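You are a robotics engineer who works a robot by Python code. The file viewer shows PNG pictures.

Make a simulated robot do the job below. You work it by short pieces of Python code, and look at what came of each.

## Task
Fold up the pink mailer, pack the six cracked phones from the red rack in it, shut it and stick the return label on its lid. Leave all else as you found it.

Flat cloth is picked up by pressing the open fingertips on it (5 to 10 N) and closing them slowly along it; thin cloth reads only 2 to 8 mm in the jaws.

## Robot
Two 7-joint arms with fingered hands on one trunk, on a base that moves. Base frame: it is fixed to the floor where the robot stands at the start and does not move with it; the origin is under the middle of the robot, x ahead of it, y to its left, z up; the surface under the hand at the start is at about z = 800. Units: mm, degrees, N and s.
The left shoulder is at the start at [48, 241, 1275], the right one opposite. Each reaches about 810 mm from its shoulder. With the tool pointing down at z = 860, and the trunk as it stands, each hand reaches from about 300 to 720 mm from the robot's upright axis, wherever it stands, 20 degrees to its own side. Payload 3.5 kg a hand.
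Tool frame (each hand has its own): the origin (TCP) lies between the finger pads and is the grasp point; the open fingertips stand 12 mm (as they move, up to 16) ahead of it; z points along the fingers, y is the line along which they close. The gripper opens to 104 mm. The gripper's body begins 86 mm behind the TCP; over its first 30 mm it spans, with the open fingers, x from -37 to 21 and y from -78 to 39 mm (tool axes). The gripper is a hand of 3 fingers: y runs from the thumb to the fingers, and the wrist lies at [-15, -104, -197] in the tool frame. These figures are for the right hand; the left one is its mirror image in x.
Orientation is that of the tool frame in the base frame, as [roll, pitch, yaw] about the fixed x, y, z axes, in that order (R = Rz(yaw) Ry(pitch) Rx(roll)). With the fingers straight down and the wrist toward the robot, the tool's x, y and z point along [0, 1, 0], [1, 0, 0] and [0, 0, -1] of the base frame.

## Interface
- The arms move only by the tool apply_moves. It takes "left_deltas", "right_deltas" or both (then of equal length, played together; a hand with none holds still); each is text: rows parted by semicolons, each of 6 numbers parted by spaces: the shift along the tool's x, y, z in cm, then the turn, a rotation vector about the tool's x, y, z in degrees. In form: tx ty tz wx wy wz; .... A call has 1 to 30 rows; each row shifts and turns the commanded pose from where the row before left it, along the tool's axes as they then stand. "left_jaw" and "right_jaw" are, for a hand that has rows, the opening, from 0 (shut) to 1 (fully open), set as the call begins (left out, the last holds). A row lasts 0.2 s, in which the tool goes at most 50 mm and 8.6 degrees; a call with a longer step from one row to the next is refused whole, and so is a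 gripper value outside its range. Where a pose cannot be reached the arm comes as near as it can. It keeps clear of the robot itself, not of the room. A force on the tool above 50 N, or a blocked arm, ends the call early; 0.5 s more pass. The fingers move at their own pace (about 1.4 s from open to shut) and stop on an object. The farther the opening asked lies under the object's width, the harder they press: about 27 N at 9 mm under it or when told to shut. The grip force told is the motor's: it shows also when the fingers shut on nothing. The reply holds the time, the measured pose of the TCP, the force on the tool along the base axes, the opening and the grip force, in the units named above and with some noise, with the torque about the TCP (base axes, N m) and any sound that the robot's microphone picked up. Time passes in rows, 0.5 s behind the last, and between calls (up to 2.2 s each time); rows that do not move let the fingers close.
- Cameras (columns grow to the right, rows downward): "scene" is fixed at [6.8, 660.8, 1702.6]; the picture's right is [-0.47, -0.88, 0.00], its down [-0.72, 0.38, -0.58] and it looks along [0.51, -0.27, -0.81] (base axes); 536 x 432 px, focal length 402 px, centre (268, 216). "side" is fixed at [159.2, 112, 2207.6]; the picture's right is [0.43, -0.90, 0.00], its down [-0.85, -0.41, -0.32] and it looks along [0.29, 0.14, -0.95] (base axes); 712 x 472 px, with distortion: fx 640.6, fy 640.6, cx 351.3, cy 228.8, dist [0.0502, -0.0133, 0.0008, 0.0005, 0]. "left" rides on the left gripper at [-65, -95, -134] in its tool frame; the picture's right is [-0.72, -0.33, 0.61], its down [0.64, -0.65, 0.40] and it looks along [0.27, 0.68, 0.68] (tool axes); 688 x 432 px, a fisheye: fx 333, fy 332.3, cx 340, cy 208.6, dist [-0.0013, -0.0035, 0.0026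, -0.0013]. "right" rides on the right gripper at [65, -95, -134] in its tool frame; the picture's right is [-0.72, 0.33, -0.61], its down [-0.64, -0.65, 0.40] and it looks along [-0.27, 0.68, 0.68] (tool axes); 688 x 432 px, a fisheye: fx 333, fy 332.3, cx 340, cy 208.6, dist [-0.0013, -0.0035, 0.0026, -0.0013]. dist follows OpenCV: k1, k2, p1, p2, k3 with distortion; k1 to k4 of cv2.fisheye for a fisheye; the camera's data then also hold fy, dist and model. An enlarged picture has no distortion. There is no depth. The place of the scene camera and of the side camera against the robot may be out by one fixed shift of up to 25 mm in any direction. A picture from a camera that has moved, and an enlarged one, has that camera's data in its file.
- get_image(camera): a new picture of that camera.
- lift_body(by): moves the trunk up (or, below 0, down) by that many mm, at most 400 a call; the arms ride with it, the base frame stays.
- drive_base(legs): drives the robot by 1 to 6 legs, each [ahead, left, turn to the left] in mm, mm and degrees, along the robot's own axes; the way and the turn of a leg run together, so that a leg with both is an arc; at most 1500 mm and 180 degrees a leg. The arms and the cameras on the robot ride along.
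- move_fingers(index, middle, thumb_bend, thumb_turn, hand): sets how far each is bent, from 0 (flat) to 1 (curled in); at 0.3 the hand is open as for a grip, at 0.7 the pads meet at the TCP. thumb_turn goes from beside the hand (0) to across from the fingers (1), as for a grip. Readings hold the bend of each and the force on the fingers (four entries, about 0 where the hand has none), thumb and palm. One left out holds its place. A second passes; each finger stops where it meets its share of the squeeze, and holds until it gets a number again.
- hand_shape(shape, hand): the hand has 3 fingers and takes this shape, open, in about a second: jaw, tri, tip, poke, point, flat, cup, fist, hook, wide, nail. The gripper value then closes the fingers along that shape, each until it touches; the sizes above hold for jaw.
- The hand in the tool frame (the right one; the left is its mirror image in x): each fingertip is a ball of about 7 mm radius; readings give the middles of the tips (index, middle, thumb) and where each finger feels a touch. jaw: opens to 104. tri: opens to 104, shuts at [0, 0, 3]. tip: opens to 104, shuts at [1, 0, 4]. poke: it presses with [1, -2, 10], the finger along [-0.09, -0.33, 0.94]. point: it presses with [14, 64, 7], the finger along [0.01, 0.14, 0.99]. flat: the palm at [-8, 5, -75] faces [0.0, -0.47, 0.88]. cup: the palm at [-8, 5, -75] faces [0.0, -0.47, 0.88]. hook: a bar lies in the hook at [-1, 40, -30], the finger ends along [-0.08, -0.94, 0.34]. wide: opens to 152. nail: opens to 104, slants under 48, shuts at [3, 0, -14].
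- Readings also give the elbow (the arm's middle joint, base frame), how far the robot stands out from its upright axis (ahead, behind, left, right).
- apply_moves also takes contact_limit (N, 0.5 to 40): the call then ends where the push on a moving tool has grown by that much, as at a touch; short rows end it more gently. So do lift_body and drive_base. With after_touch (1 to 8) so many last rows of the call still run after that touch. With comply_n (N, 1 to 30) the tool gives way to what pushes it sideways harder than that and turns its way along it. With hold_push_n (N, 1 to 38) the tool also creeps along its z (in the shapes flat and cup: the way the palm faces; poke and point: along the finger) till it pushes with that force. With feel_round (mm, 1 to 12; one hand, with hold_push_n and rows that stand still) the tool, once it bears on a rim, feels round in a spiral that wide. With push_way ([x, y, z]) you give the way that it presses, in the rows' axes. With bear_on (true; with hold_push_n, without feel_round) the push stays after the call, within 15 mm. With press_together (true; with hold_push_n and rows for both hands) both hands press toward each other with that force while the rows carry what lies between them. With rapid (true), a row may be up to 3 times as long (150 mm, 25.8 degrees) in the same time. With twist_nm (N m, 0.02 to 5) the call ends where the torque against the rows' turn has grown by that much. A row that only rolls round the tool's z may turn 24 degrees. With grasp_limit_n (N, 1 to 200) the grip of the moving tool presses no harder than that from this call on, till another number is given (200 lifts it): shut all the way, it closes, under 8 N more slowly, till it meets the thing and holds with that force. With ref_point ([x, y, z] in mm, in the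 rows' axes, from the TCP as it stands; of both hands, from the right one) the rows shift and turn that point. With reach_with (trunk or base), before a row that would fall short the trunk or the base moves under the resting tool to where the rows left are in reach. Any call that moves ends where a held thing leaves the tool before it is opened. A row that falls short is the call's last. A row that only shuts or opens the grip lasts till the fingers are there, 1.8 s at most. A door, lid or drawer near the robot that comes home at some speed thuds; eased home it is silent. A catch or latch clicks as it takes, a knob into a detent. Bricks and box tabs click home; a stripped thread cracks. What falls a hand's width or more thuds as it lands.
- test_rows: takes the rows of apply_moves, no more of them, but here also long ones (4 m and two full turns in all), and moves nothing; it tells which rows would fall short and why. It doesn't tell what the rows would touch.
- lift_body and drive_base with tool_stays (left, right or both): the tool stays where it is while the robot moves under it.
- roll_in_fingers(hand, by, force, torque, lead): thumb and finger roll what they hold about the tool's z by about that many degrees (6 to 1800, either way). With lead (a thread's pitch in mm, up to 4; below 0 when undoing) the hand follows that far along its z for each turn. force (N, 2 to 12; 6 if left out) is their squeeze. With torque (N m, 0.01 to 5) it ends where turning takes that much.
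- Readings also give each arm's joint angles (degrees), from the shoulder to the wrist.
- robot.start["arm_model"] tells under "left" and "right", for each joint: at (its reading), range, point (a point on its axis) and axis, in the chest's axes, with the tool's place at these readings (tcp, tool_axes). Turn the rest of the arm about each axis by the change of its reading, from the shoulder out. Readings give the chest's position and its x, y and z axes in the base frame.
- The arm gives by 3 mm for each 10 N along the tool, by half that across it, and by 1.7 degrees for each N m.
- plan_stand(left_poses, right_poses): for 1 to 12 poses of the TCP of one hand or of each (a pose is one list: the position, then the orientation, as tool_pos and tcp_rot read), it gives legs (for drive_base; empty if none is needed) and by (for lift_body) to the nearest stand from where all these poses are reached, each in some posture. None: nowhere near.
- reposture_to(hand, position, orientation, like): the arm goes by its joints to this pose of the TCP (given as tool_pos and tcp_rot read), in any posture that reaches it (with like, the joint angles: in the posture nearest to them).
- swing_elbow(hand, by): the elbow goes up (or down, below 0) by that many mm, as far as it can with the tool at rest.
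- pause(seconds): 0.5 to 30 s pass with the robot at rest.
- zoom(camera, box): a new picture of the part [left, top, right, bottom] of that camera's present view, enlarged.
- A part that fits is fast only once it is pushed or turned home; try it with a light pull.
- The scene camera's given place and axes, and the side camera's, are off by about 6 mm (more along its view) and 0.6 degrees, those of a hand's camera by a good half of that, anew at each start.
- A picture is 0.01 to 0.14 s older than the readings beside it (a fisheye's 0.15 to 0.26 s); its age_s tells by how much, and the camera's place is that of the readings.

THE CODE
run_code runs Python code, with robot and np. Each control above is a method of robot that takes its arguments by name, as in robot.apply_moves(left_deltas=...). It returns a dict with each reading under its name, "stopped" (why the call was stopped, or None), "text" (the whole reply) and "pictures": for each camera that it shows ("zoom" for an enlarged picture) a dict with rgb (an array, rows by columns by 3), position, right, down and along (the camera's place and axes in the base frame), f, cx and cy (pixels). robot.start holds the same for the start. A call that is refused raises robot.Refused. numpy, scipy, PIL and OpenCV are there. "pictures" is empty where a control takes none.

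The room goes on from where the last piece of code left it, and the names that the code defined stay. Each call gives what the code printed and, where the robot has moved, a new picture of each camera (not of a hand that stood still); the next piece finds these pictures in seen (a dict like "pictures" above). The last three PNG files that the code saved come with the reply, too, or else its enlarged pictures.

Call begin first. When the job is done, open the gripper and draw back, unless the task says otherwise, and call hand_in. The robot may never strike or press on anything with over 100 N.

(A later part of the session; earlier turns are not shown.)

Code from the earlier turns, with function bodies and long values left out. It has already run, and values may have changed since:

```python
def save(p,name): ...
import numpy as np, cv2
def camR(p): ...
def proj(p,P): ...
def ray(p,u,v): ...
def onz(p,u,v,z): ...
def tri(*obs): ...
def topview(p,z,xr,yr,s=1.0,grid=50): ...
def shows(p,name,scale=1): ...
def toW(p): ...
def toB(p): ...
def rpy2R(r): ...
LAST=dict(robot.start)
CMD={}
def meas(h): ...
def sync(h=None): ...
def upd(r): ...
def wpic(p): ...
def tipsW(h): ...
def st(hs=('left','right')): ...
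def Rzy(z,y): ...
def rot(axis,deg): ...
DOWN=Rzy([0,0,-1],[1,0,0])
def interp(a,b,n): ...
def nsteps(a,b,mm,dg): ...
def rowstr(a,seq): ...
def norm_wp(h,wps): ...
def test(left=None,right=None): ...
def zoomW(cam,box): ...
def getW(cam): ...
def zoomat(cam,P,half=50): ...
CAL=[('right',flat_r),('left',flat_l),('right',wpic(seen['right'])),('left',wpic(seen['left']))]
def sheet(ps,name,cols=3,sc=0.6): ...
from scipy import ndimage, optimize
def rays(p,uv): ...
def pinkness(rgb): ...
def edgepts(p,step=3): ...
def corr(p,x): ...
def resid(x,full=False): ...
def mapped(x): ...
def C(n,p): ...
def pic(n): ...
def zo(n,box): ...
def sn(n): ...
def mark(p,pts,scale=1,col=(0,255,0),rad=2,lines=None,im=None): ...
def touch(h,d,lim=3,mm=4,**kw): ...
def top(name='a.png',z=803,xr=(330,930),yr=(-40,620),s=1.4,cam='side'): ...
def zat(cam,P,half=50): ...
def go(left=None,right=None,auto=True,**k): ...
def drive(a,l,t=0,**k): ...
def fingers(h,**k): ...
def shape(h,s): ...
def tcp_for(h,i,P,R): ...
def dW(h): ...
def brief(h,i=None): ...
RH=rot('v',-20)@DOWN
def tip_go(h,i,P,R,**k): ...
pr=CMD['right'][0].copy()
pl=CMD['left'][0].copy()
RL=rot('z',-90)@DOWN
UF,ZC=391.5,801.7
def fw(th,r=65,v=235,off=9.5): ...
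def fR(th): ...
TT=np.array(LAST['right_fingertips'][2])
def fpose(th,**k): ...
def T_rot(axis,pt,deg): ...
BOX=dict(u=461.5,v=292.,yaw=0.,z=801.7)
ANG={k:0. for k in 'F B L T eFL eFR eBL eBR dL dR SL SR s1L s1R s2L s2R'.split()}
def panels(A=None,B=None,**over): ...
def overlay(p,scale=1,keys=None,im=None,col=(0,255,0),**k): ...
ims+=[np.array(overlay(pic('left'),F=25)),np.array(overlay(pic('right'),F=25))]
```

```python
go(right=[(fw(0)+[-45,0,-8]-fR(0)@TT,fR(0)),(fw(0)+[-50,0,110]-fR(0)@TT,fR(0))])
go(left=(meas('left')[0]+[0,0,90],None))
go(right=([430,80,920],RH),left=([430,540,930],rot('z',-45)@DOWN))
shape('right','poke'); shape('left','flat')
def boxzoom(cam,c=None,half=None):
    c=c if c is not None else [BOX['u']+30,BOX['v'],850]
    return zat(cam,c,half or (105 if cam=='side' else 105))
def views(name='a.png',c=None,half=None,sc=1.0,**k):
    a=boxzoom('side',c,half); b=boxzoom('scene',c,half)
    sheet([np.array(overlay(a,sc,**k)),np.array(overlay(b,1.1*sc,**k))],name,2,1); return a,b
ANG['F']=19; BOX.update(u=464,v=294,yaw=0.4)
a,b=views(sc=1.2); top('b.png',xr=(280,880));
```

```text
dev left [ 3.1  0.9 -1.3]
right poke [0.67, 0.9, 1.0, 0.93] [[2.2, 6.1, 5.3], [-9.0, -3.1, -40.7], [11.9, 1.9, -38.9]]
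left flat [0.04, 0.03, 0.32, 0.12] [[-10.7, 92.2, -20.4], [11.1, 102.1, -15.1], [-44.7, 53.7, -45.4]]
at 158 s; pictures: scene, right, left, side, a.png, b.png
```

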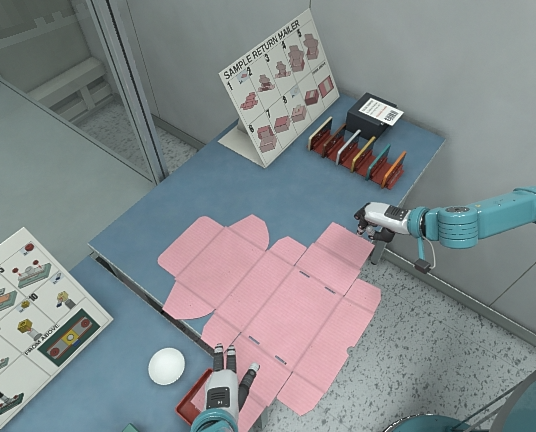

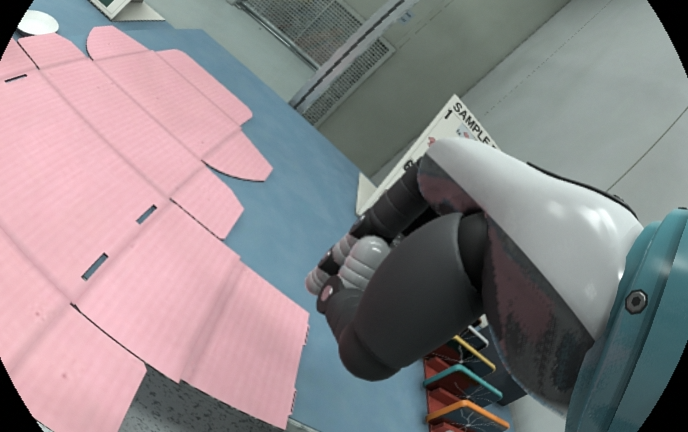

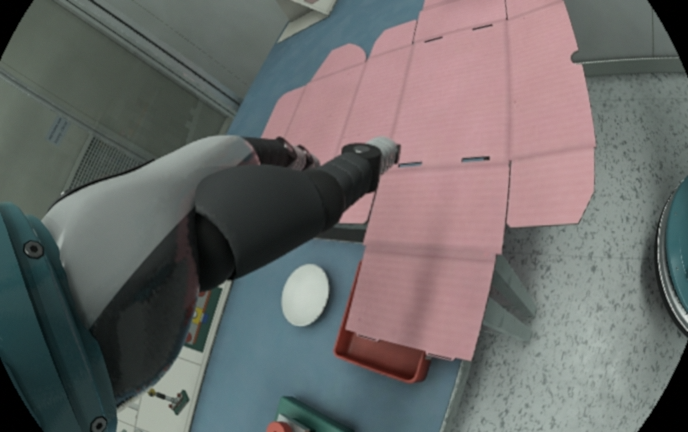

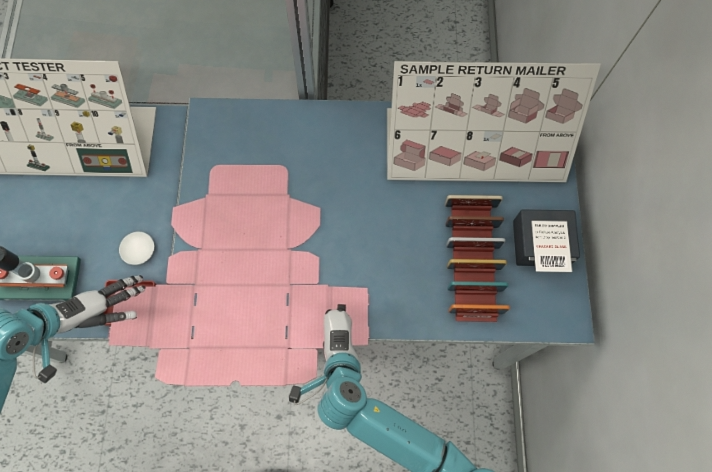

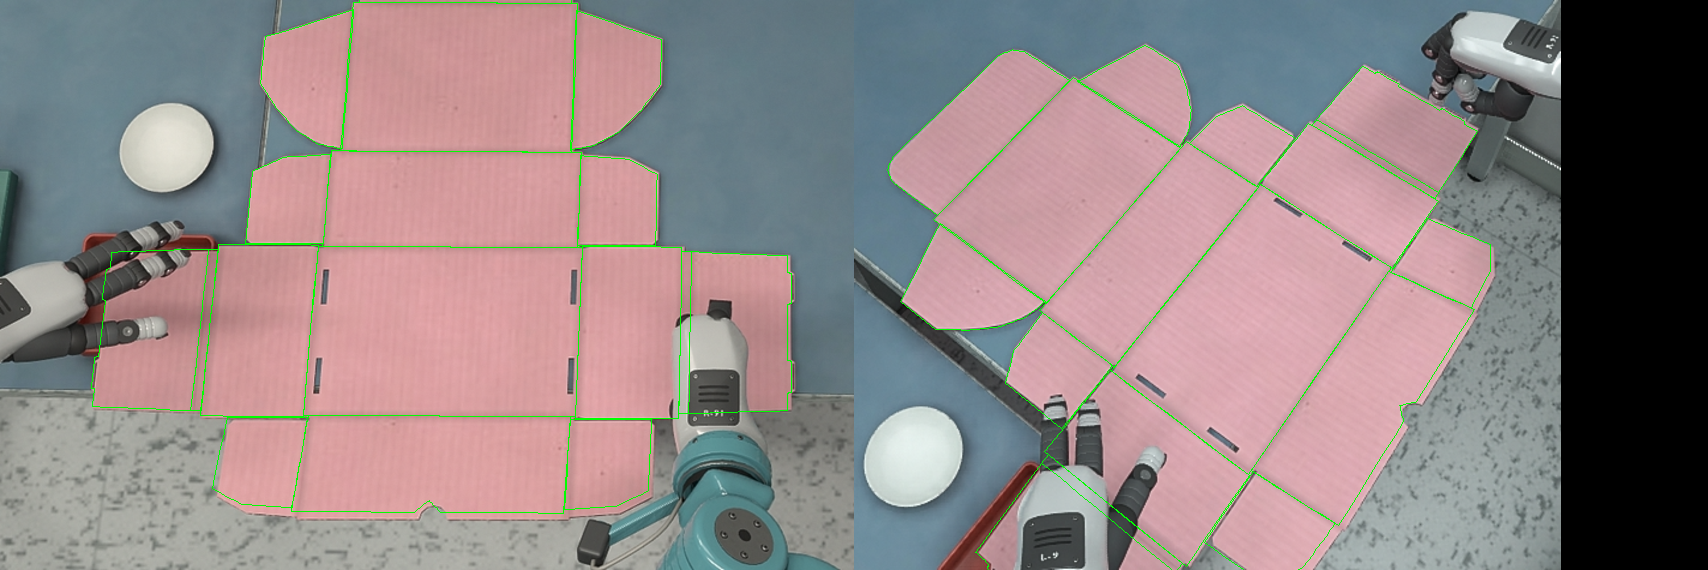

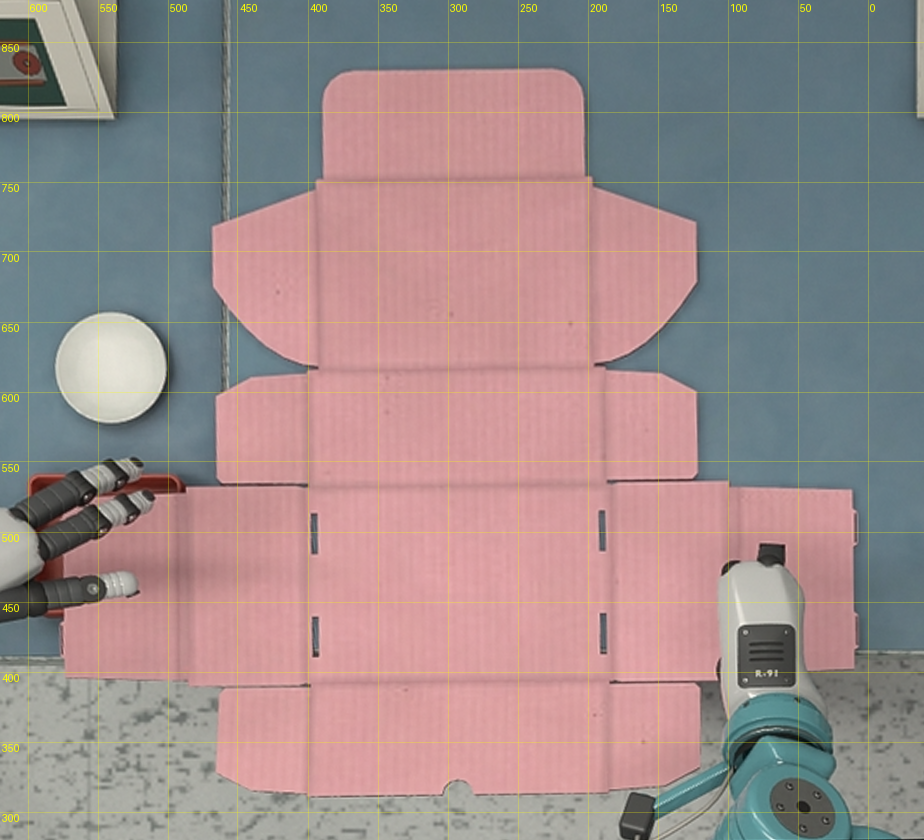

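```python
def prep(p,sig=1.2):
    a=np.asarray(p['rgb']).astype(np.float32); k=pinkness(a)
    ch=[cv2.GaussianBlur(x,(0,0),sig) for x in (np.clip(k,-5,60),0.35*a[...,0])]
    near=cv2.dilate(((k>15)&(a[...,2]>0.9*a[...,1])).astype(np.uint8),np.ones((7,7),np.uint8)).astype(np.float32)
    return [[g*near for g in np.gradient(c)] for c in ch]
def samples(P,keys,step=6):
    X=[];D=[];N=[]
    for n in keys:
        Q=P[n]
        for a,b in zip(Q[:-1],Q[1:]):
            L=np.linalg.norm(b-a); m=max(1,int(round(L/step))); t=(np.arange(m)+.5)/m
            X.append(a+np.outer(t,b-a)); D.append(np.tile((b-a)/L,(m,1))); N+=[n]*m
    return np.concatenate(X),np.concatenate(D),np.array(N)
from matplotlib.path import Path as MPath
def visible(P,X,N,o):
    vis=np.ones(len(X),bool); d=X-o; Ld=np.linalg.norm(d,axis=1)
    for n,Q in P.items():
        e1=Q[1]-Q[0]; e1/=np.linalg.norm(e1); nn=np.cross(e1,Q[-2]-Q[0]); nn/=np.linalg.norm(nn); e2=np.cross(nn,e1)
        den=d@nn; t=((Q[0]-o)@nn)/np.where(np.abs(den)<1e-9,1e-9,den); c=(t>0)&((1-t)*Ld>5)&(N!=n)
        if c.any():
            H=o+d[c]*t[c,None]-Q[0]; E=np.stack([e1,e2],1)
            i=np.where(c)[0]; vis[i[MPath((Q-Q[0])@E).contains_points(H@E)]]=False
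    return vis
KIDS={'F':['F','eFL','eFR'],'B':['B','eBL','eBR','L','dL','dR','T'],'L':['L','dL','dR','T'],'SL':['SL','s2L'],'SR':['SR','s2R'],'s1L':['s2L'],'s1R':['s2R']}
def score(ps,G,keys,A,B):
    P=panels(A,B); X,D,N=samples(P,keys); s=0
    for p,g in zip(ps,G):
        v=visible(P,X,N,p['position'])&((X-p['position'])@p['along']>20)
        if not v.any(): continue
        uv=proj(p,X[v]); t=proj(p,X[v]+D[v])-uv; t/=np.linalg.norm(t,axis=1)[:,None]+1e-9
        e=0
        for gy,gx in g:
            e=e+np.abs(ndimage.map_coordinates(gx,[uv[:,1],uv[:,0]],order=1)*t[:,1]-ndimage.map_coordinates(gy,[uv[:,1],uv[:,0]],order=1)*t[:,0])
        s+=np.minimum(e,10).sum()
    return s
def fit(ps,names,rng=15,prng=8,its=2,posekeys=None):
    for it in range(its):
        G=[prep(p,2.5 if it==0 else 1.3) for p in ps]; k=1 if it==0 else 0.3
        for n in names:
            if n in BOX:
                r=prng*k*(0.4 if n=='yaw' else 1); xs=BOX[n]+np.linspace(-r,r,17)
                keys=posekeys or [q for q in panels() if not q.startswith('s1')]
                sc=[score(ps,G,keys,{},{n:x}) for x in xs]; BOX[n]=float(xs[np.argmax(sc)])
            else:
                xs=ANG[n]+np.linspace(-rng*k,rng*k,21); sc=[score(ps,G,KIDS.get(n,[n]),{n:x},{}) for x in xs]; ANG[n]=float(xs[np.argmax(sc)])
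    print({k:round(v,1) for k,v in BOX.items()},{k:round(v,1) for k,v in ANG.items() if v!=0})
fit([a,b,pic('left'),pic('right')],['F','u','v','yaw','F'])
shape('right','poke')
tip_go('right',0,[570,108,870],RH); drive(60,0); tip_go('right',0,[570,108,815],RH)
touch('right',[0,0,-14],1.5,2); brief('right',0)
go(right=(CMD['right'][0]+[0,26,0.3],RH),mm=4); brief('right',0)
go(right=[(CMD['right'][0]+[0,-6,2],RH),(CMD['right'][0]+[-40,-20,90],RH)])
BOX['v']+=15
a,b=boxzoom('side'),boxzoom('scene'); fit([a,b],['u','v','yaw','u','v','F']); views();
```

```text
Traceback (most recent call last):
  File "code35", line 15, in <module>
    from matplotlib.path import Path as MPath
ModuleNotFoundError: No module named 'matplotlib'
at 158 s; pictures: none, as the robot has not moved
```

```python
def inpoly(Q,H):
    x,y=H[:,0][:,None],H[:,1][:,None]; a,b=Q[:-1],Q[1:]
    c=((a[:,1]>y)!=(b[:,1]>y))&(x<(b[:,0]-a[:,0])*(y-a[:,1])/(b[:,1]-a[:,1]+1e-12)+a[:,0]); return c.sum(1)%2==1
def visible(P,X,N,o):
    vis=np.ones(len(X),bool); d=X-o; Ld=np.linalg.norm(d,axis=1)
    for n,Q in P.items():
        e1=Q[1]-Q[0]; e1/=np.linalg.norm(e1); nn=np.cross(e1,Q[-2]-Q[0]); nn/=np.linalg.norm(nn); e2=np.cross(nn,e1)
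        den=d@nn; t=((Q[0]-o)@nn)/np.where(np.abs(den)<1e-9,1e-9,den); c=(t>0)&((1-t)*Ld>5)&(N!=n)
        if c.any():
            H=o+d[c]*t[c,None]-Q[0]; E=np.stack([e1,e2],1)
            i=np.where(c)[0]; vis[i[inpoly((Q-Q[0])@E,H@E)]]=False
    return vis
KIDS={'F':['F','eFL','eFR'],'B':['B','eBL','eBR','L','dL','dR','T'],'L':['L','dL','dR','T'],'SL':['SL','s2L'],'SR':['SR','s2R'],'s1L':['s2L'],'s1R':['s2R']}
def score(ps,G,keys,A,B):
    P=panels(A,B); X,D,N=samples(P,keys); s=0
    for p,g in zip(ps,G):
        v=visible(P,X,N,p['position'])&((X-p['position'])@p['along']>20)
        if not v.any(): continue
        uv=proj(p,X[v]); t=proj(p,X[v]+D[v])-uv; t/=np.linalg.norm(t,axis=1)[:,None]+1e-9
        e=0
        for gy,gx in g:
            e=e+np.abs(ndimage.map_coordinates(gx,[uv[:,1],uv[:,0]],order=1)*t[:,1]-ndimage.map_coordinates(gy,[uv[:,1],uv[:,0]],order=1)*t[:,0])
        s+=np.minimum(e,10).sum()
    return s
def fit(ps,names,rng=15,prng=8,its=2,posekeys=None):
    for it in range(its):
        G=[prep(p,2.5 if it==0 else 1.3) for p in ps]; k=1 if it==0 else 0.3
        for n in names:
            if n in BOX:
                r=prng*k*(0.4 if n=='yaw' else 1); xs=BOX[n]+np.linspace(-r,r,17)
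                keys=posekeys or [q for q in panels() if not q.startswith('s1')]
                sc=[score(ps,G,keys,{},{n:x}) for x in xs]; BOX[n]=float(xs[np.argmax(sc)])
            else:
                xs=ANG[n]+np.linspace(-rng*k,rng*k,21); sc=[score(ps,G,KIDS.get(n,[n]),{n:x},{}) for x in xs]; ANG[n]=float(xs[np.argmax(sc)])
    print({k:round(v,1) for k,v in BOX.items()},{k:round(v,1) for k,v in ANG.items() if v!=0})
fit([a,b,pic('left'),pic('right')],['F','u','v','yaw','F'])
drive(60,0); tip_go('right',0,[570,108,870],RH); tip_go('right',0,[570,108,815],RH)
touch('right',[0,0,-14],1.5,2); brief('right',0)
go(right=(CMD['right'][0]+[0,26,0.3],RH),mm=4); brief('right',0)
go(right=[(CMD['right'][0]+[0,-6,2],RH),(CMD['right'][0]+[-40,-20,90],RH)])
BOX['v']+=15
a,b=boxzoom('side'),boxzoom('scene'); fit([a,b],['u','v','yaw','u','v','F']); views();
```

```text
{'u': 465.3, 'v': 292.6, 'yaw': 0.7, 'z': 801.7} {'F': 6.1}
base [-52.1 282.6] 0.0 None
>> stopped in row 8 (right hand): the force on the tool changed by as much as was asked
right tip [569.9 105.9 806.6] F [-0.4 -0.1  0.9] ff [0.6, 0.0, 0.1, 0.0, 0.0, 0.0] stopped in row 8 (right hand): the force on the tool changed by as much as was asked; the commanded pose now lies on the row's line, as far along as the tool got
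right tip [570.  132.1 806.9] F [ 0.4 -0.3  0.2] ff [0.5, 0.0, 0.0, 0.0, 0.1, 0.0] 
{'u': 463.7, 'v': 307.3, 'yaw': 1.2, 'z': 801.7} {'F': 3.8}
at 167 s; pictures: scene, right, left, side, a.png
```

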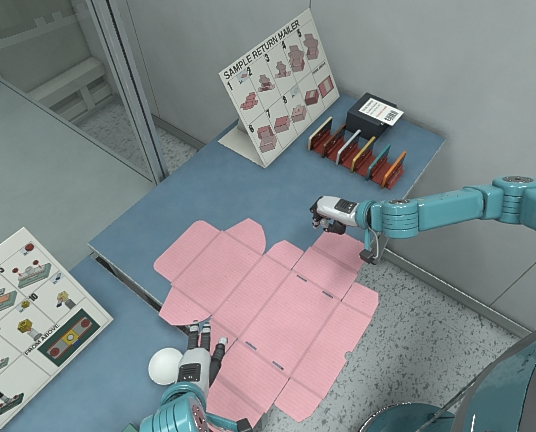

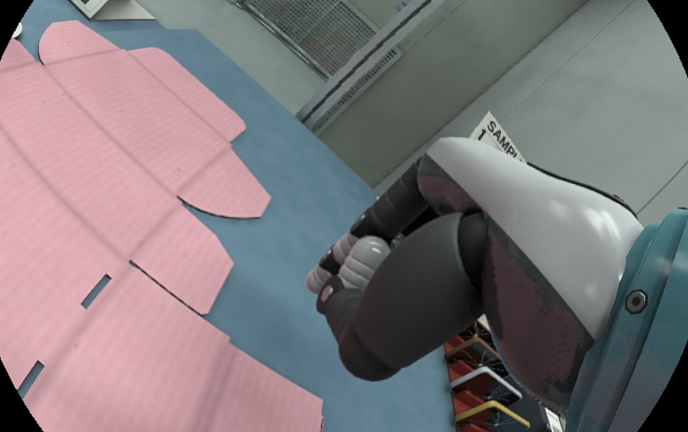

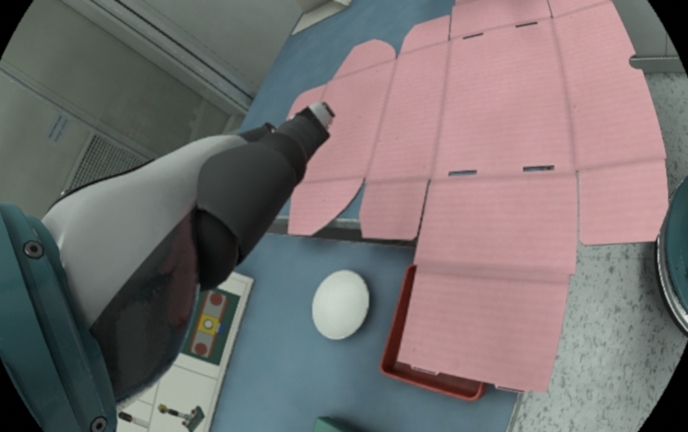

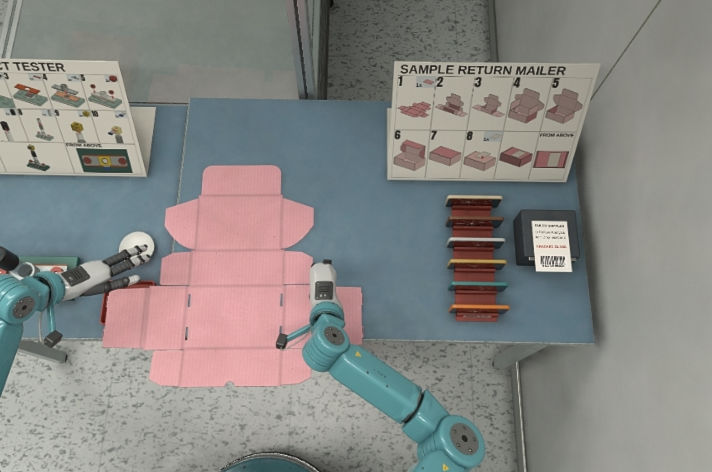

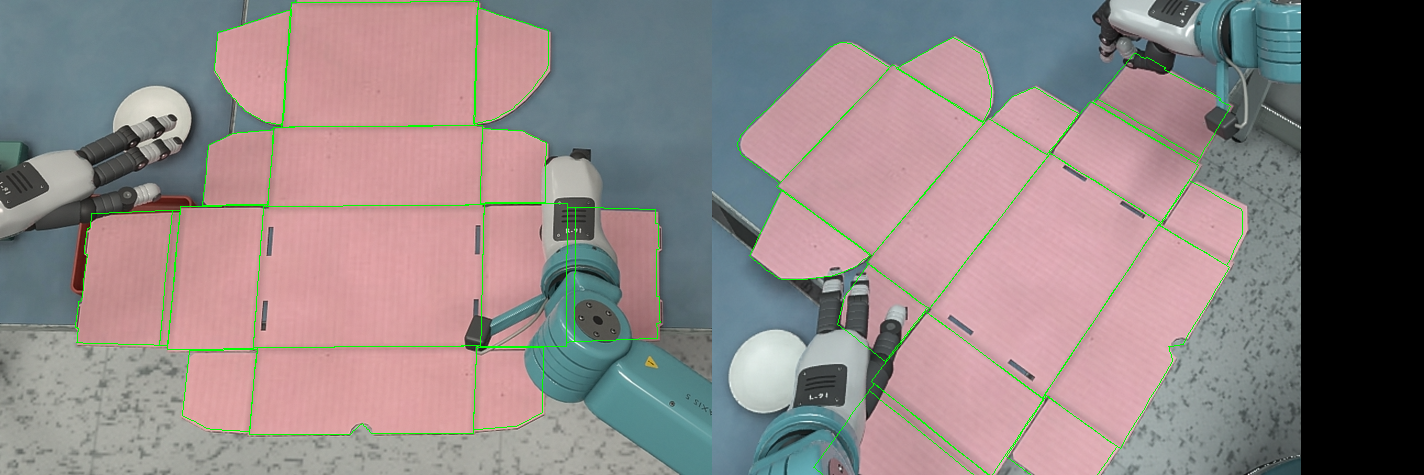

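```python
P=panels(); c=P['eFL'][2]*0.5+P['F'][5]*0.5
z1=zat('scene',c,22); z2=zat('side',c,24); z3=zo('left',[570,90,688,260])
shows(z1,'a.png'); shows(z2,'b.png'); shows(z3,'c.png')
```

```text
at 167 s; pictures: a.png, b.png, c.png
```

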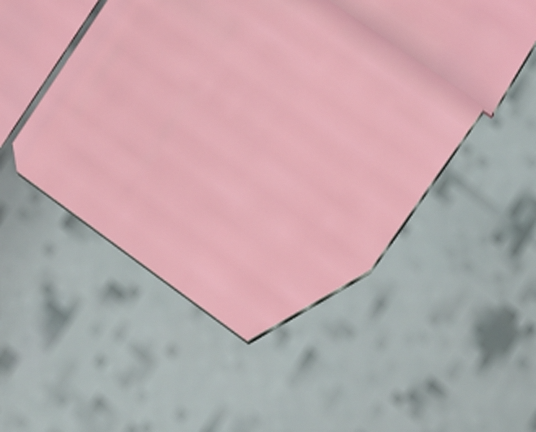

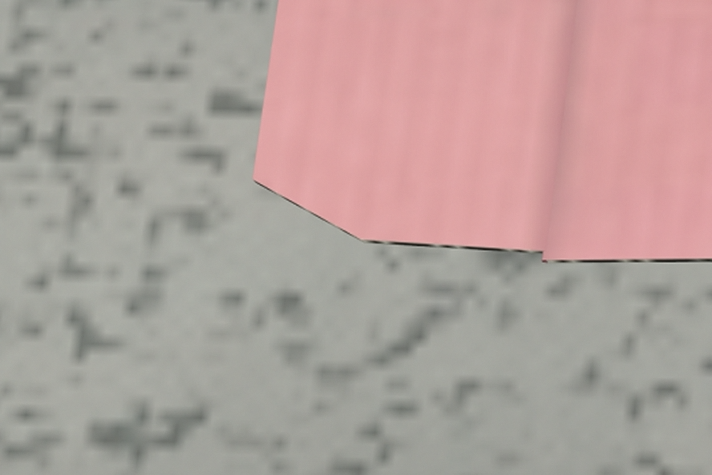

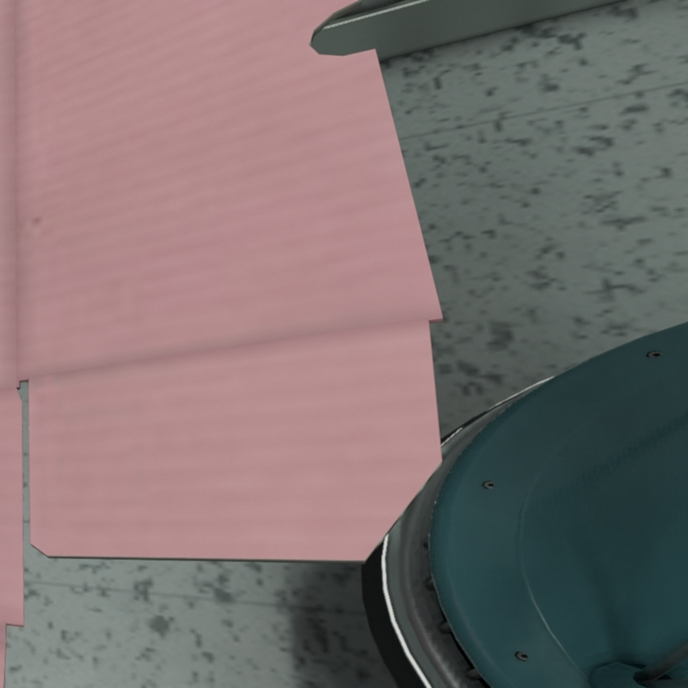

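```python
print(tri((z1,491,115),(z2,543,260),(z3,442,319)))
print(tri((z1,249,340),(z2,254,179),(z3,363,559)))
print(tri((z1,18,171),(z3,48,555)))
print(LAST['clock'])
```

```text
(array([307.8, 408.6, 816.1]), [1.1686237349384672, 0.6520866380986099, 1.4139121840989495])
(array([324.4, 473.6, 812.9]), [1.4746838479425923, 0.8603490678400064, 1.7123750904135862])
(array([382.5, 472.7, 794.5]), [1.3290390440404665, 1.3290390440404678])
167.1
at 167 s; pictures: none, as the robot has not moved
```

```python
go(left=([470,520,1000],rot('z',20)@DOWN)); shape('left','poke')
go(left=([470,560,1020],rot('z',60)@DOWN),hold=2)
L1=pic('left'); shows(L1,'a.png',1.5)
z2=zo('side',[0,210,150,345]); shows(z2,'b.png')
shows(C('left',CAL[3][1]),'c.png',1.5)
```

```text
left poke [0.68, 0.91, 1.0, 0.95] [[-2.0, 3.6, 4.0], [9.3, -3.0, -46.1], [-10.8, -0.6, -38.4]]
at 172 s; pictures: scene, left, side, a.png, b.png, c.png
```

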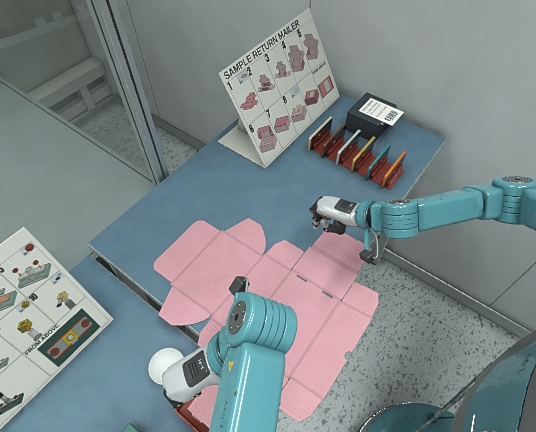

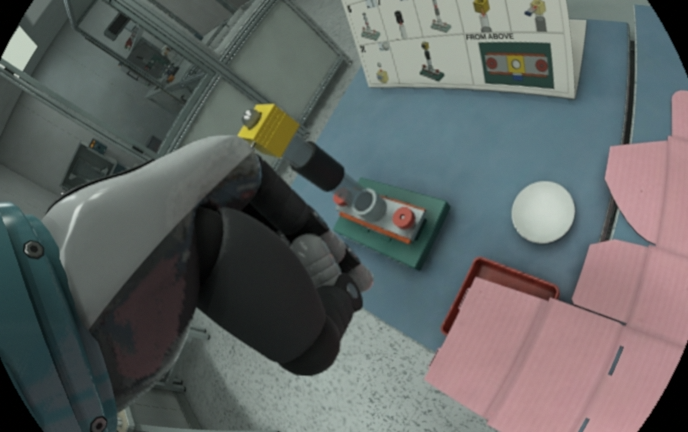

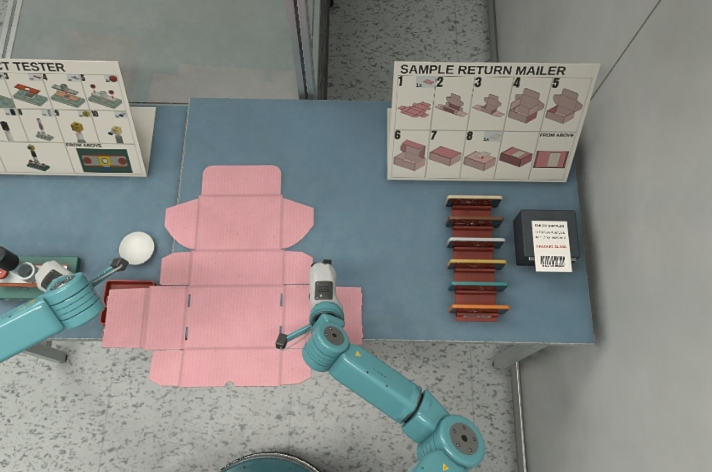

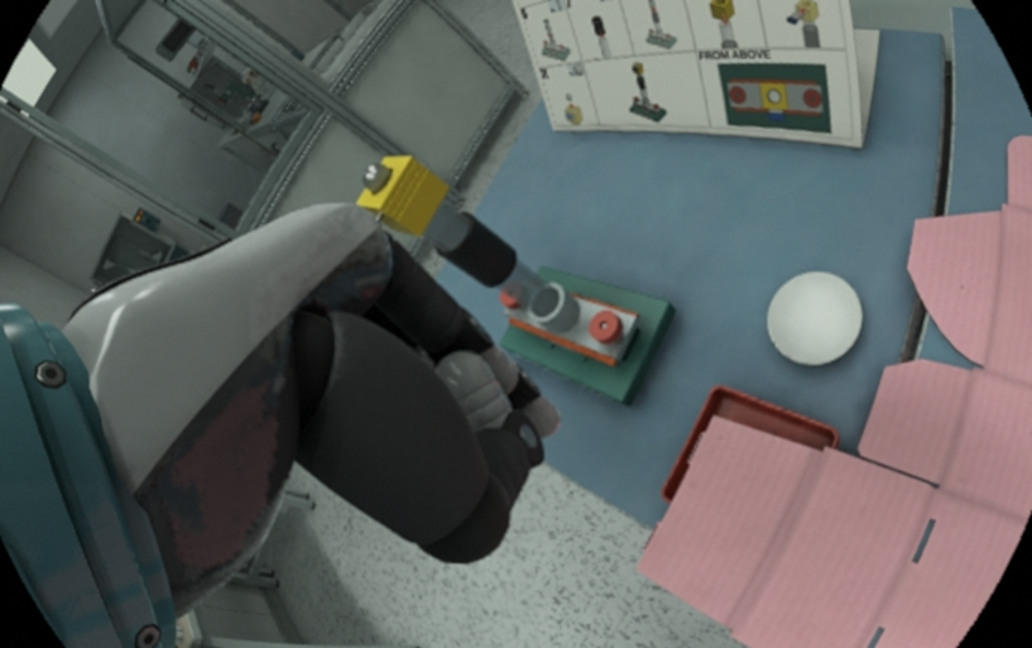

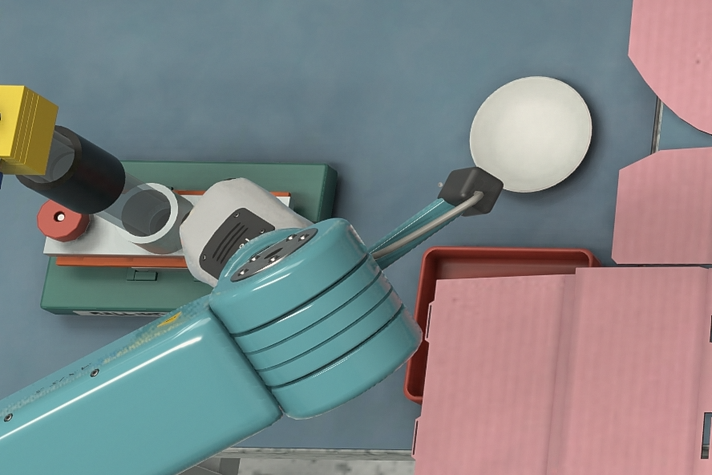

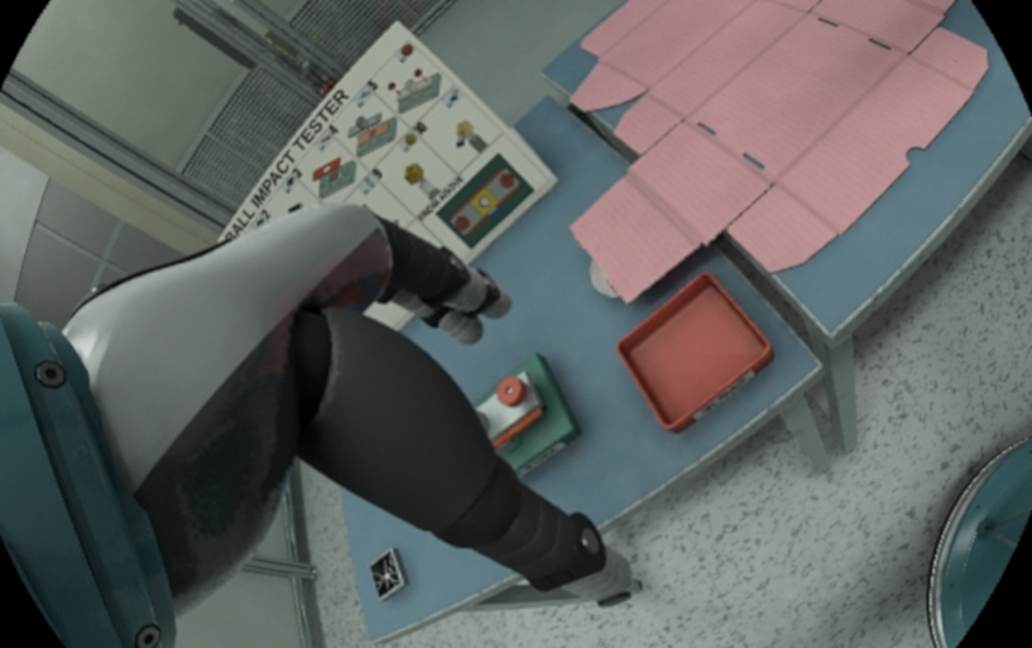

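```python
print('cup',tri((z2,148,211),(L1,549/1.5,302/1.5)))
X=tri((z2,148,211),(L1,549/1.5,302/1.5))[0]
d=ray(L1,376/1.5,175/1.5); o=L1['position']; t=((X[:2]-o[:2])@d[:2])/(d[:2]@d[:2]); print('ball',o+d*t)
print('yellow corner',tri((z2,58,108),(L1,448/1.5,186/1.5)))
print('dish',tri((z2,531,134),(L1,815/1.5,318/1.5)))
st('left')
```

```text
cup (array([556.3, 770.1, 822.1]), [0.9442009993411775, 0.9442009993410572])
ball [ 554.5  770.5 1029.9]
yellow corner (array([571.8, 743.8, 991.1]), [0.018930074356823357, 0.018930074356658493])
dish (array([621.7, 545.8, 784.8]), [1.3687561173410254, 1.3687561173413147])
left p [ 469.9  560.8 1019.8] z [0.0, -0.0, -1.0] y [0.5, 0.87, 0.0] F [-0.5 -0.2  0.7] w 0.3 gf 0.0 ff [0.0, 0.0, 0.0, 0.1, 0.0, 0.0] poke
   tips [[471.8, 560.0, 1017.2], [460.1, 561.6, 1065.9], [473.6, 555.3, 1060.4]] q [94.4, 43.3, -80.7, 106.3, 55.5, -115.3, 113.3] elb [ 253.7  710.3 1183.3]
t 172.1 stopped None
at 172 s; pictures: none, as the robot has not moved
```

```python
go(left=([430,480,980],rot('z',-20)@DOWN))
shape('left','flat'); shape('right','flat'); fingers('right',thumb_bend=1.0,thumb_turn=1.0); upd(robot.pause(seconds=1.5))
print(LAST['right_fingertips'],LAST['left_fingertips'])
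RPL=rot('z',-80)@DOWN
tip_go('left',1,[400,330,920],RPL)
drive(80,0)
RPG=rot('z',70)@DOWN
def tp(h,i,P,R): return (tcp_for(h,i,P,R),R)
test(left=[tp('left',1,[338,340,900],RPL),tp('left',1,[338,340,780],RPL)])
test(right=[tp('right',1,[712,100,900],RPG),tp('right',1,[712,100,815],RPG),tp('right',1,[712,185,815],RPG),tp('right',1,[660,185,920],RPG),tp('right',1,[540,185,970],RPG),tp('right',1,[420,185,930],RPG)])
st()
```

```text
left flat [0.03, 0.02, 0.76, 0.26] [[-9.5, 92.8, -20.4], [11.5, 103.8, -16.3], [-43.9, 52.8, -44.3]]
right flat [0.02, 0.03, 0.34, 0.21] [[8.2, 93.5, -21.0], [-11.0, 102.1, -16.0], [44.1, 53.6, -46.7]]
right [0.0, 0.0, 0.97, 0.1] [[12.4, 96.0, -24.6], [-11.6, 106.8, -21.0], [41.6, 41.9, -47.2]]
[[12.4, 96.0, -24.6], [-11.6, 106.8, -21.0], [37.1, 40.4, -47.3]] [[-10.8, 93.2, -21.2], [11.0, 105.8, -18.8], [-40.1, 57.1, -47.4]]
base [ 24.9 285.2] 0.0 None
every row is in reach
left fingertips at the last pose, as now bent (base frame): [[140.0, 448.0, 782.0], [165.0, 450.0, 780.0], [95.0, 461.0, 808.0]]
right hand would fall short: row 2, 3 (row 2: the arm is stretched; short by 64.0 mm and 0.0 degrees; another posture of the arm reaches the last pose; with reach_with the robot looks for a place from which the rows are in reach)
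right fingertips at the last pose, as now bent (base frame): [[280.0, 332.0, 933.0], [302.0, 345.0, 928.0], [257.0, 275.0, 955.0]]
left p [449.3 431.7 903.4] z [-0.0, -0.01, -1.0] y [0.17, -0.99, 0.01] F [ 0.3 -1.1  0.1] w 0.0 gf 0.2 ff [0.0, 0.0, 0.0, 0.0, 0.0, 0.0] flat
   tips [[454.7, 336.8, 925.3], [478.4, 329.5, 922.7], [419.7, 368.9, 951.2]] q [87.2, 56.0, -94.8, 113.9, 96.5, -46.0, -29.3] elb [ 282.   757.4 1153.2]
right p [606.3 109.9 899.4] z [0.34, -0.0, -0.94] y [0.94, 0.01, 0.34] F [ 0.7 -0.2 -0.8] w 50.8 gf 0.1 ff [0.0, 0.0, 0.1, 0.1, 0.0, 0.1] fingers
   tips [[688.1, 122.9, 955.3], [699.5, 98.9, 955.7], [628.5, 150.1, 957.7]] q [49.2, 38.2, -56.3, 110.3, 6.4, -69.8, 61.4] elb [ 270.6 -125.9 1011.8]
t 183.6 stopped None
at 184 s; pictures: scene, right, left, side
```

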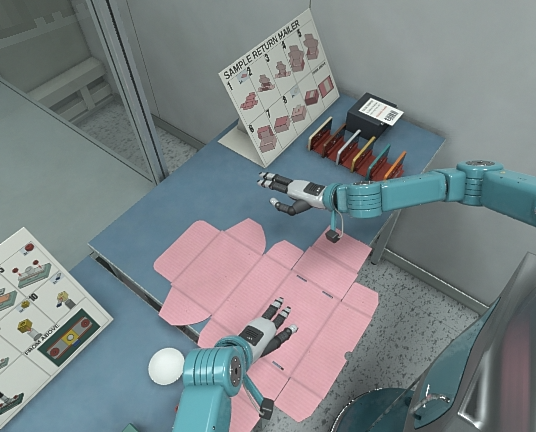

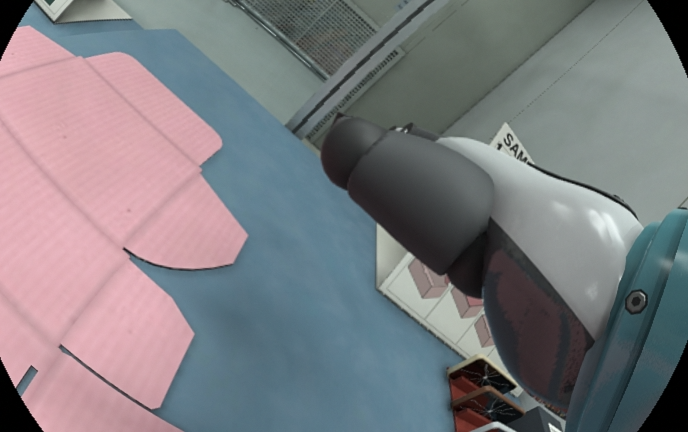

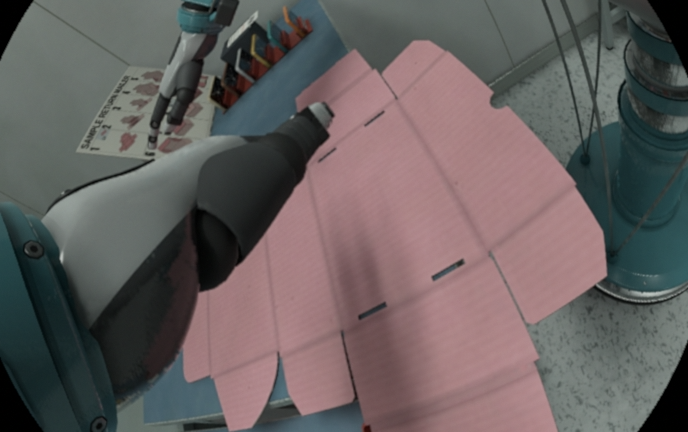

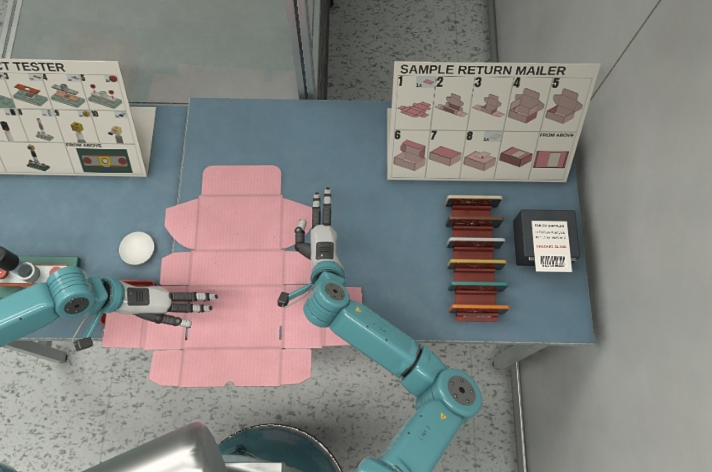

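```python
fingers('right',thumb_bend=0.3); fingers('right',thumb_turn=1.0); upd(robot.pause(seconds=0.8)); fingers('right',thumb_bend=1.0); upd(robot.pause(seconds=1))
print(LAST['right_fingertips'],LAST['right_bend'])
r=upd(robot.lift_body(by=-70,tool_stays='both')); print(r['stopped'],toW(r['chest position']),r['chest axes']); sync()
drive(25,0,tool_stays='both'); sync()
RPG=rot('z',62)@DOWN
test(left=[tp('left',1,[338,340,900],RPL),tp('left',1,[338,340,780],RPL)])
test(right=[tp('right',1,[675,105,900],RPG),tp('right',1,[675,105,815],RPG),tp('right',1,[715,180,815],RPG),tp('right',1,[660,185,920],RPG),tp('right',1,[540,185,970],RPG),tp('right',1,[420,185,930],RPG)])
st()
```

```text
right [0.0, 0.0, 0.34, 0.33] [[12.4, 96.0, -24.6], [-11.6, 106.8, -21.0], [85.4, -43.9, -32.2]]
right [0.0, 0.0, 0.31, 0.78] [[12.4, 96.0, -24.6], [-11.6, 106.8, -21.0], [34.3, -61.1, -3.5]]
right [0.0, 0.0, 0.77, 0.92] [[12.4, 96.0, -24.6], [-11.6, 106.8, -21.0], [4.1, 14.6, -3.3]]
[[12.4, 96.0, -24.6], [-11.6, 106.8, -21.0], [14.3, 28.8, -20.2]] [0.0, 0.0, 1.0, 0.68]
None [  96.5  283.8 1126.1] [[0.8901, 0.4092, -0.2005], [-0.4177, 0.9086, 0.0], [0.1822, 0.0837, 0.9797]]
base [ 48.7 287. ] -0.4 None
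left hand would fall short: row 1, 2 (row 1: joint 4 at its end (1 is at the shoulder); short by 69.0 mm and 0.0 degrees; the last pose is in reach with the trunk moved by 50.0 mm; with reach_with the robot looks for a place from which the rows are in reach)
left fingertips at the last pose, as now bent (base frame): [[140.0, 446.0, 786.0], [164.0, 450.0, 781.0], [94.0, 461.0, 809.0]]
right hand would fall short: row 6 (row 6: joint 4 at its end (1 is at the shoulder); short by 50.0 mm and 0.0 degrees; the last pose is in reach with the trunk moved by 100.0 mm; with reach_with the robot looks for a place from which the rows are in reach)
right fingertips at the last pose, as now bent (base frame): [[279.0, 334.0, 934.0], [302.0, 344.0, 929.0], [250.0, 281.0, 957.0]]
left p [448.9 431.7 902.4] z [-0.0, -0.01, -1.0] y [0.17, -0.99, 0.01] F [-0.9 -0.5 -0.4] w 96.1 gf 0.1 ff [0.0, 0.0, 0.1, 0.0, 0.1, 0.1] flat
   tips [[454.7, 335.4, 927.6], [477.9, 329.5, 921.7], [419.2, 368.8, 950.2]] q [97.2, 62.9, -89.7, 128.1, 97.5, -52.6, -18.6] elb [ 304.   777.5 1108.9]
right p [605.8 111.  899.3] z [0.34, -0.0, -0.94] y [0.94, 0.01, 0.34] F [-0.8  0.   0.2] w 50.2 gf 0.1 ff [0.0, 0.1, 0.1, 0.0, 0.1, 0.0] fingers
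   tips [[687.6, 124.0, 955.2], [699.1, 100.0, 955.6], [628.2, 148.8, 957.7]] q [55.0, 41.6, -51.7, 126.6, 12.5, -84.7, 60.1] elb [ 319.6 -141.1  962.3]
t 192.4 stopped None
at 192 s; pictures: scene, left, side
```

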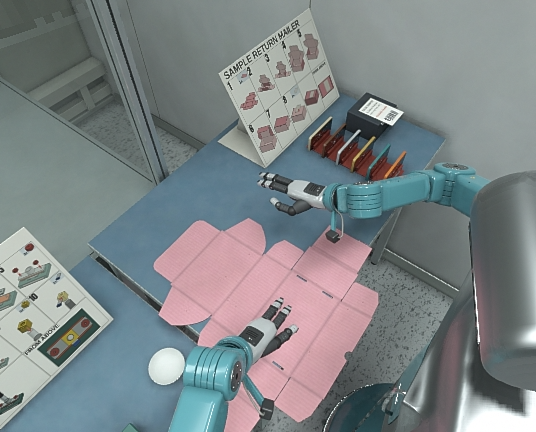

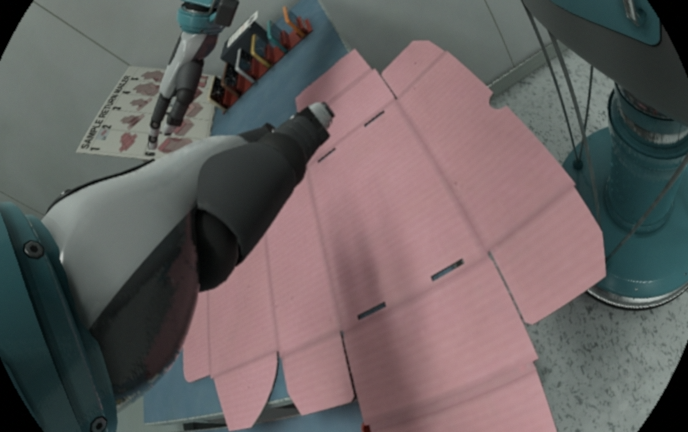

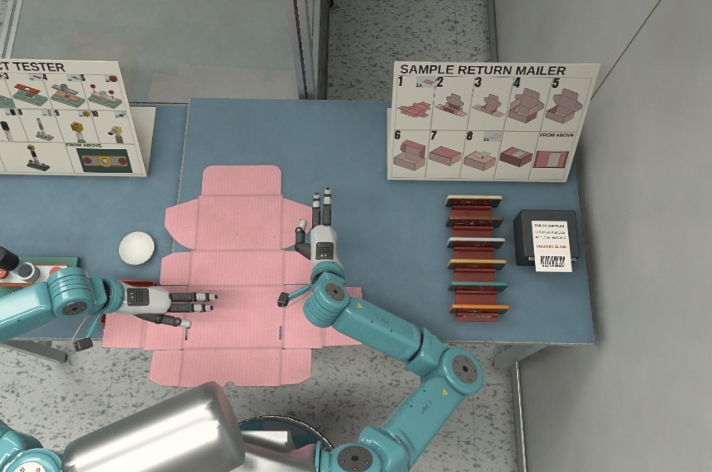

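```python
drive(-45,0,tool_stays='both'); sync()
fingers('right',thumb_bend=0.0); upd(robot.pause(seconds=1.5)); fingers('right',thumb_turn=1.0); upd(robot.pause(seconds=1)); print(LAST['right_fingertips'],LAST['right_bend'])
test(left=[tp('left',1,[338,340,860],RPL),tp('left',1,[338,340,780],RPL)])
test(right=[tp('right',1,[675,105,900],RPG),tp('right',1,[675,105,815],RPG),tp('right',1,[715,180,815],RPG),tp('right',1,[660,185,920],RPG),tp('right',1,[540,185,970],RPG),tp('right',1,[420,185,930],RPG)])
go(left=tp('left',1,[338,340,840],RPL),right=tp('right',1,[675,100,850],RPG))
st()
```

```text
base [  6.5 284. ] 0.0 None
right [0.0, 0.0, 0.36, 0.3] [[12.4, 96.0, -24.6], [-11.6, 106.8, -21.0], [87.0, -41.9, -34.7]]
right [0.0, 0.0, 0.07, 0.99] [[12.4, 96.0, -24.6], [-11.6, 106.8, -21.0], [3.4, -78.0, -8.2]]
[[12.4, 96.0, -24.6], [-11.6, 106.8, -21.0], [3.4, -78.0, -8.2]] [0.0, 0.0, 0.07, 0.99]
left hand would fall short: row 1 (row 1: joint 4 at its end (1 is at the shoulder); short by 12.0 mm and 0.0 degrees; another posture of the arm reaches the last pose; with reach_with the robot looks for a place from which the rows are in reach)
left fingertips at the last pose, as now bent (base frame): [[140.0, 446.0, 784.0], [163.0, 450.0, 779.0], [93.0, 461.0, 807.0]]
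right hand would fall short: row 6 (row 6: joint 4 at its end (1 is at the shoulder); short by 5.0 mm and 0.0 degrees; the last pose is in reach with the trunk moved by 50.0 mm; with reach_with the robot looks for a place from which the rows are in reach)
right fingertips at the last pose, as now bent (base frame): [[279.0, 334.0, 934.0], [302.0, 344.0, 929.0], [278.0, 160.0, 916.0]]
left p [309.1 444.2 820.1] z [-0.0, -0.01, -1.0] y [0.17, -0.99, 0.01] F [-0.2 -0.1 -0.2] w 96.1 gf 0.2 ff [0.0, 0.0, 0.0, 0.0, 0.1, 0.1] flat
   tips [[314.9, 347.9, 845.3], [338.2, 342.0, 839.4], [279.5, 381.3, 867.9]] q [80.7, 72.7, -96.2, 143.8, 70.7, -43.0, -9.2] elb [ 202.6  802.3 1078.3]
right p [613.2  12.5 829.4] z [-0.0, 0.0, -1.0] y [0.47, 0.88, 0.0] F [-0.7  0.6  0.9] w 160.7 gf 0.0 ff [0.1, 0.0, 0.0, 0.0, 0.0, 0.1] fingers
   tips [[647.5, 103.0, 854.2], [673.8, 101.2, 850.5], [574.8, -55.4, 837.1]] q [70.6, 43.8, -53.5, 69.9, 91.7, -68.5, -48.1] elb [ 305.6 -149.6 1015.7]
t 201.5 stopped None
at 202 s; pictures: scene, right, left, side
```

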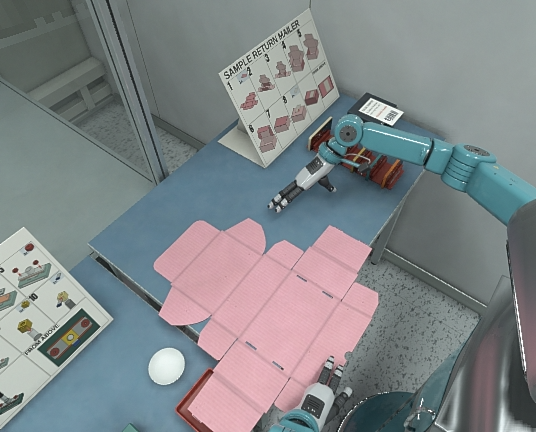

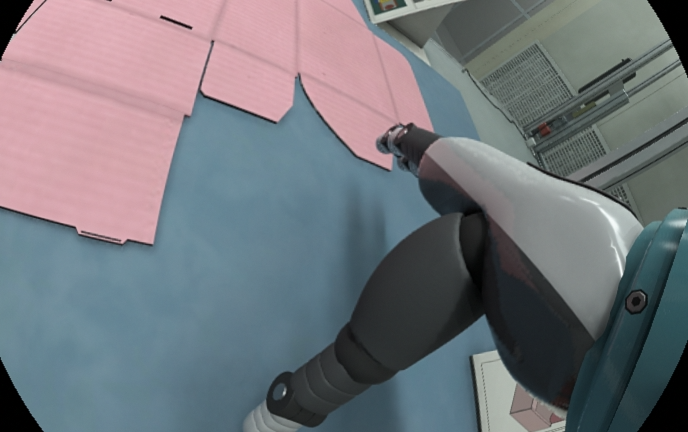

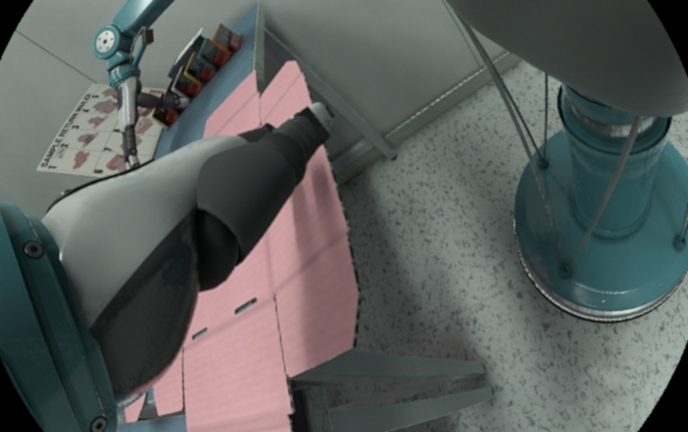

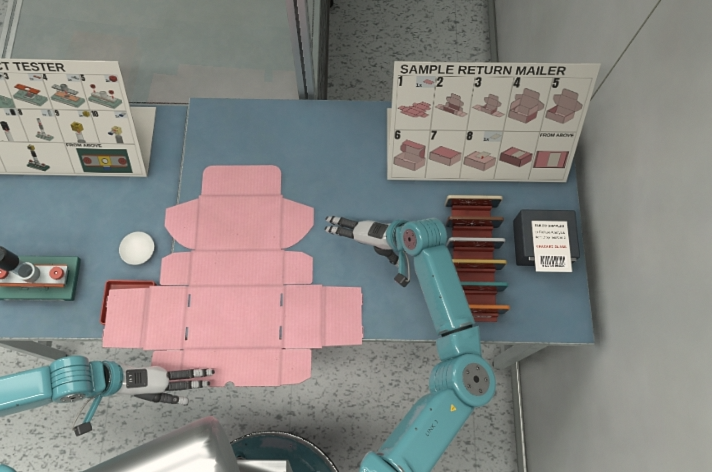

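```python
tip_go('left',1,[338,335,820],RPL,mm=6); brief('left',1)
for z_ in (808,796,786):
    tip_go('left',1,[338,335,z_],RPL,mm=3,hold=1); brief('left',1)
shows(pic('right'),'a.png',1.5)
```

```text
left tip [337.4 333.  820.1] F [ 0.2 -0.4 -0.1] ff [0.0, 0.0, 0.0, 0.0, 0.0, 0.0] 
left tip [338.7 333.1 809.8] F [ 0.6 -1.1  1.3] ff [0.0, 1.3, 0.1, 0.0, 0.0, 0.0] 
left tip [336.8 336.  795.3] F [-0.3 -0.1  2. ] ff [0.0, 1.4, 0.0, 0.0, 0.0, 0.0] 
left tip [338.1 336.8 789.7] F [ 0.9 -1.   1.3] ff [0.0, 1.2, 0.1, 0.1, 0.0, 0.0]
at 207 s; pictures: scene, left, side, a.png
```

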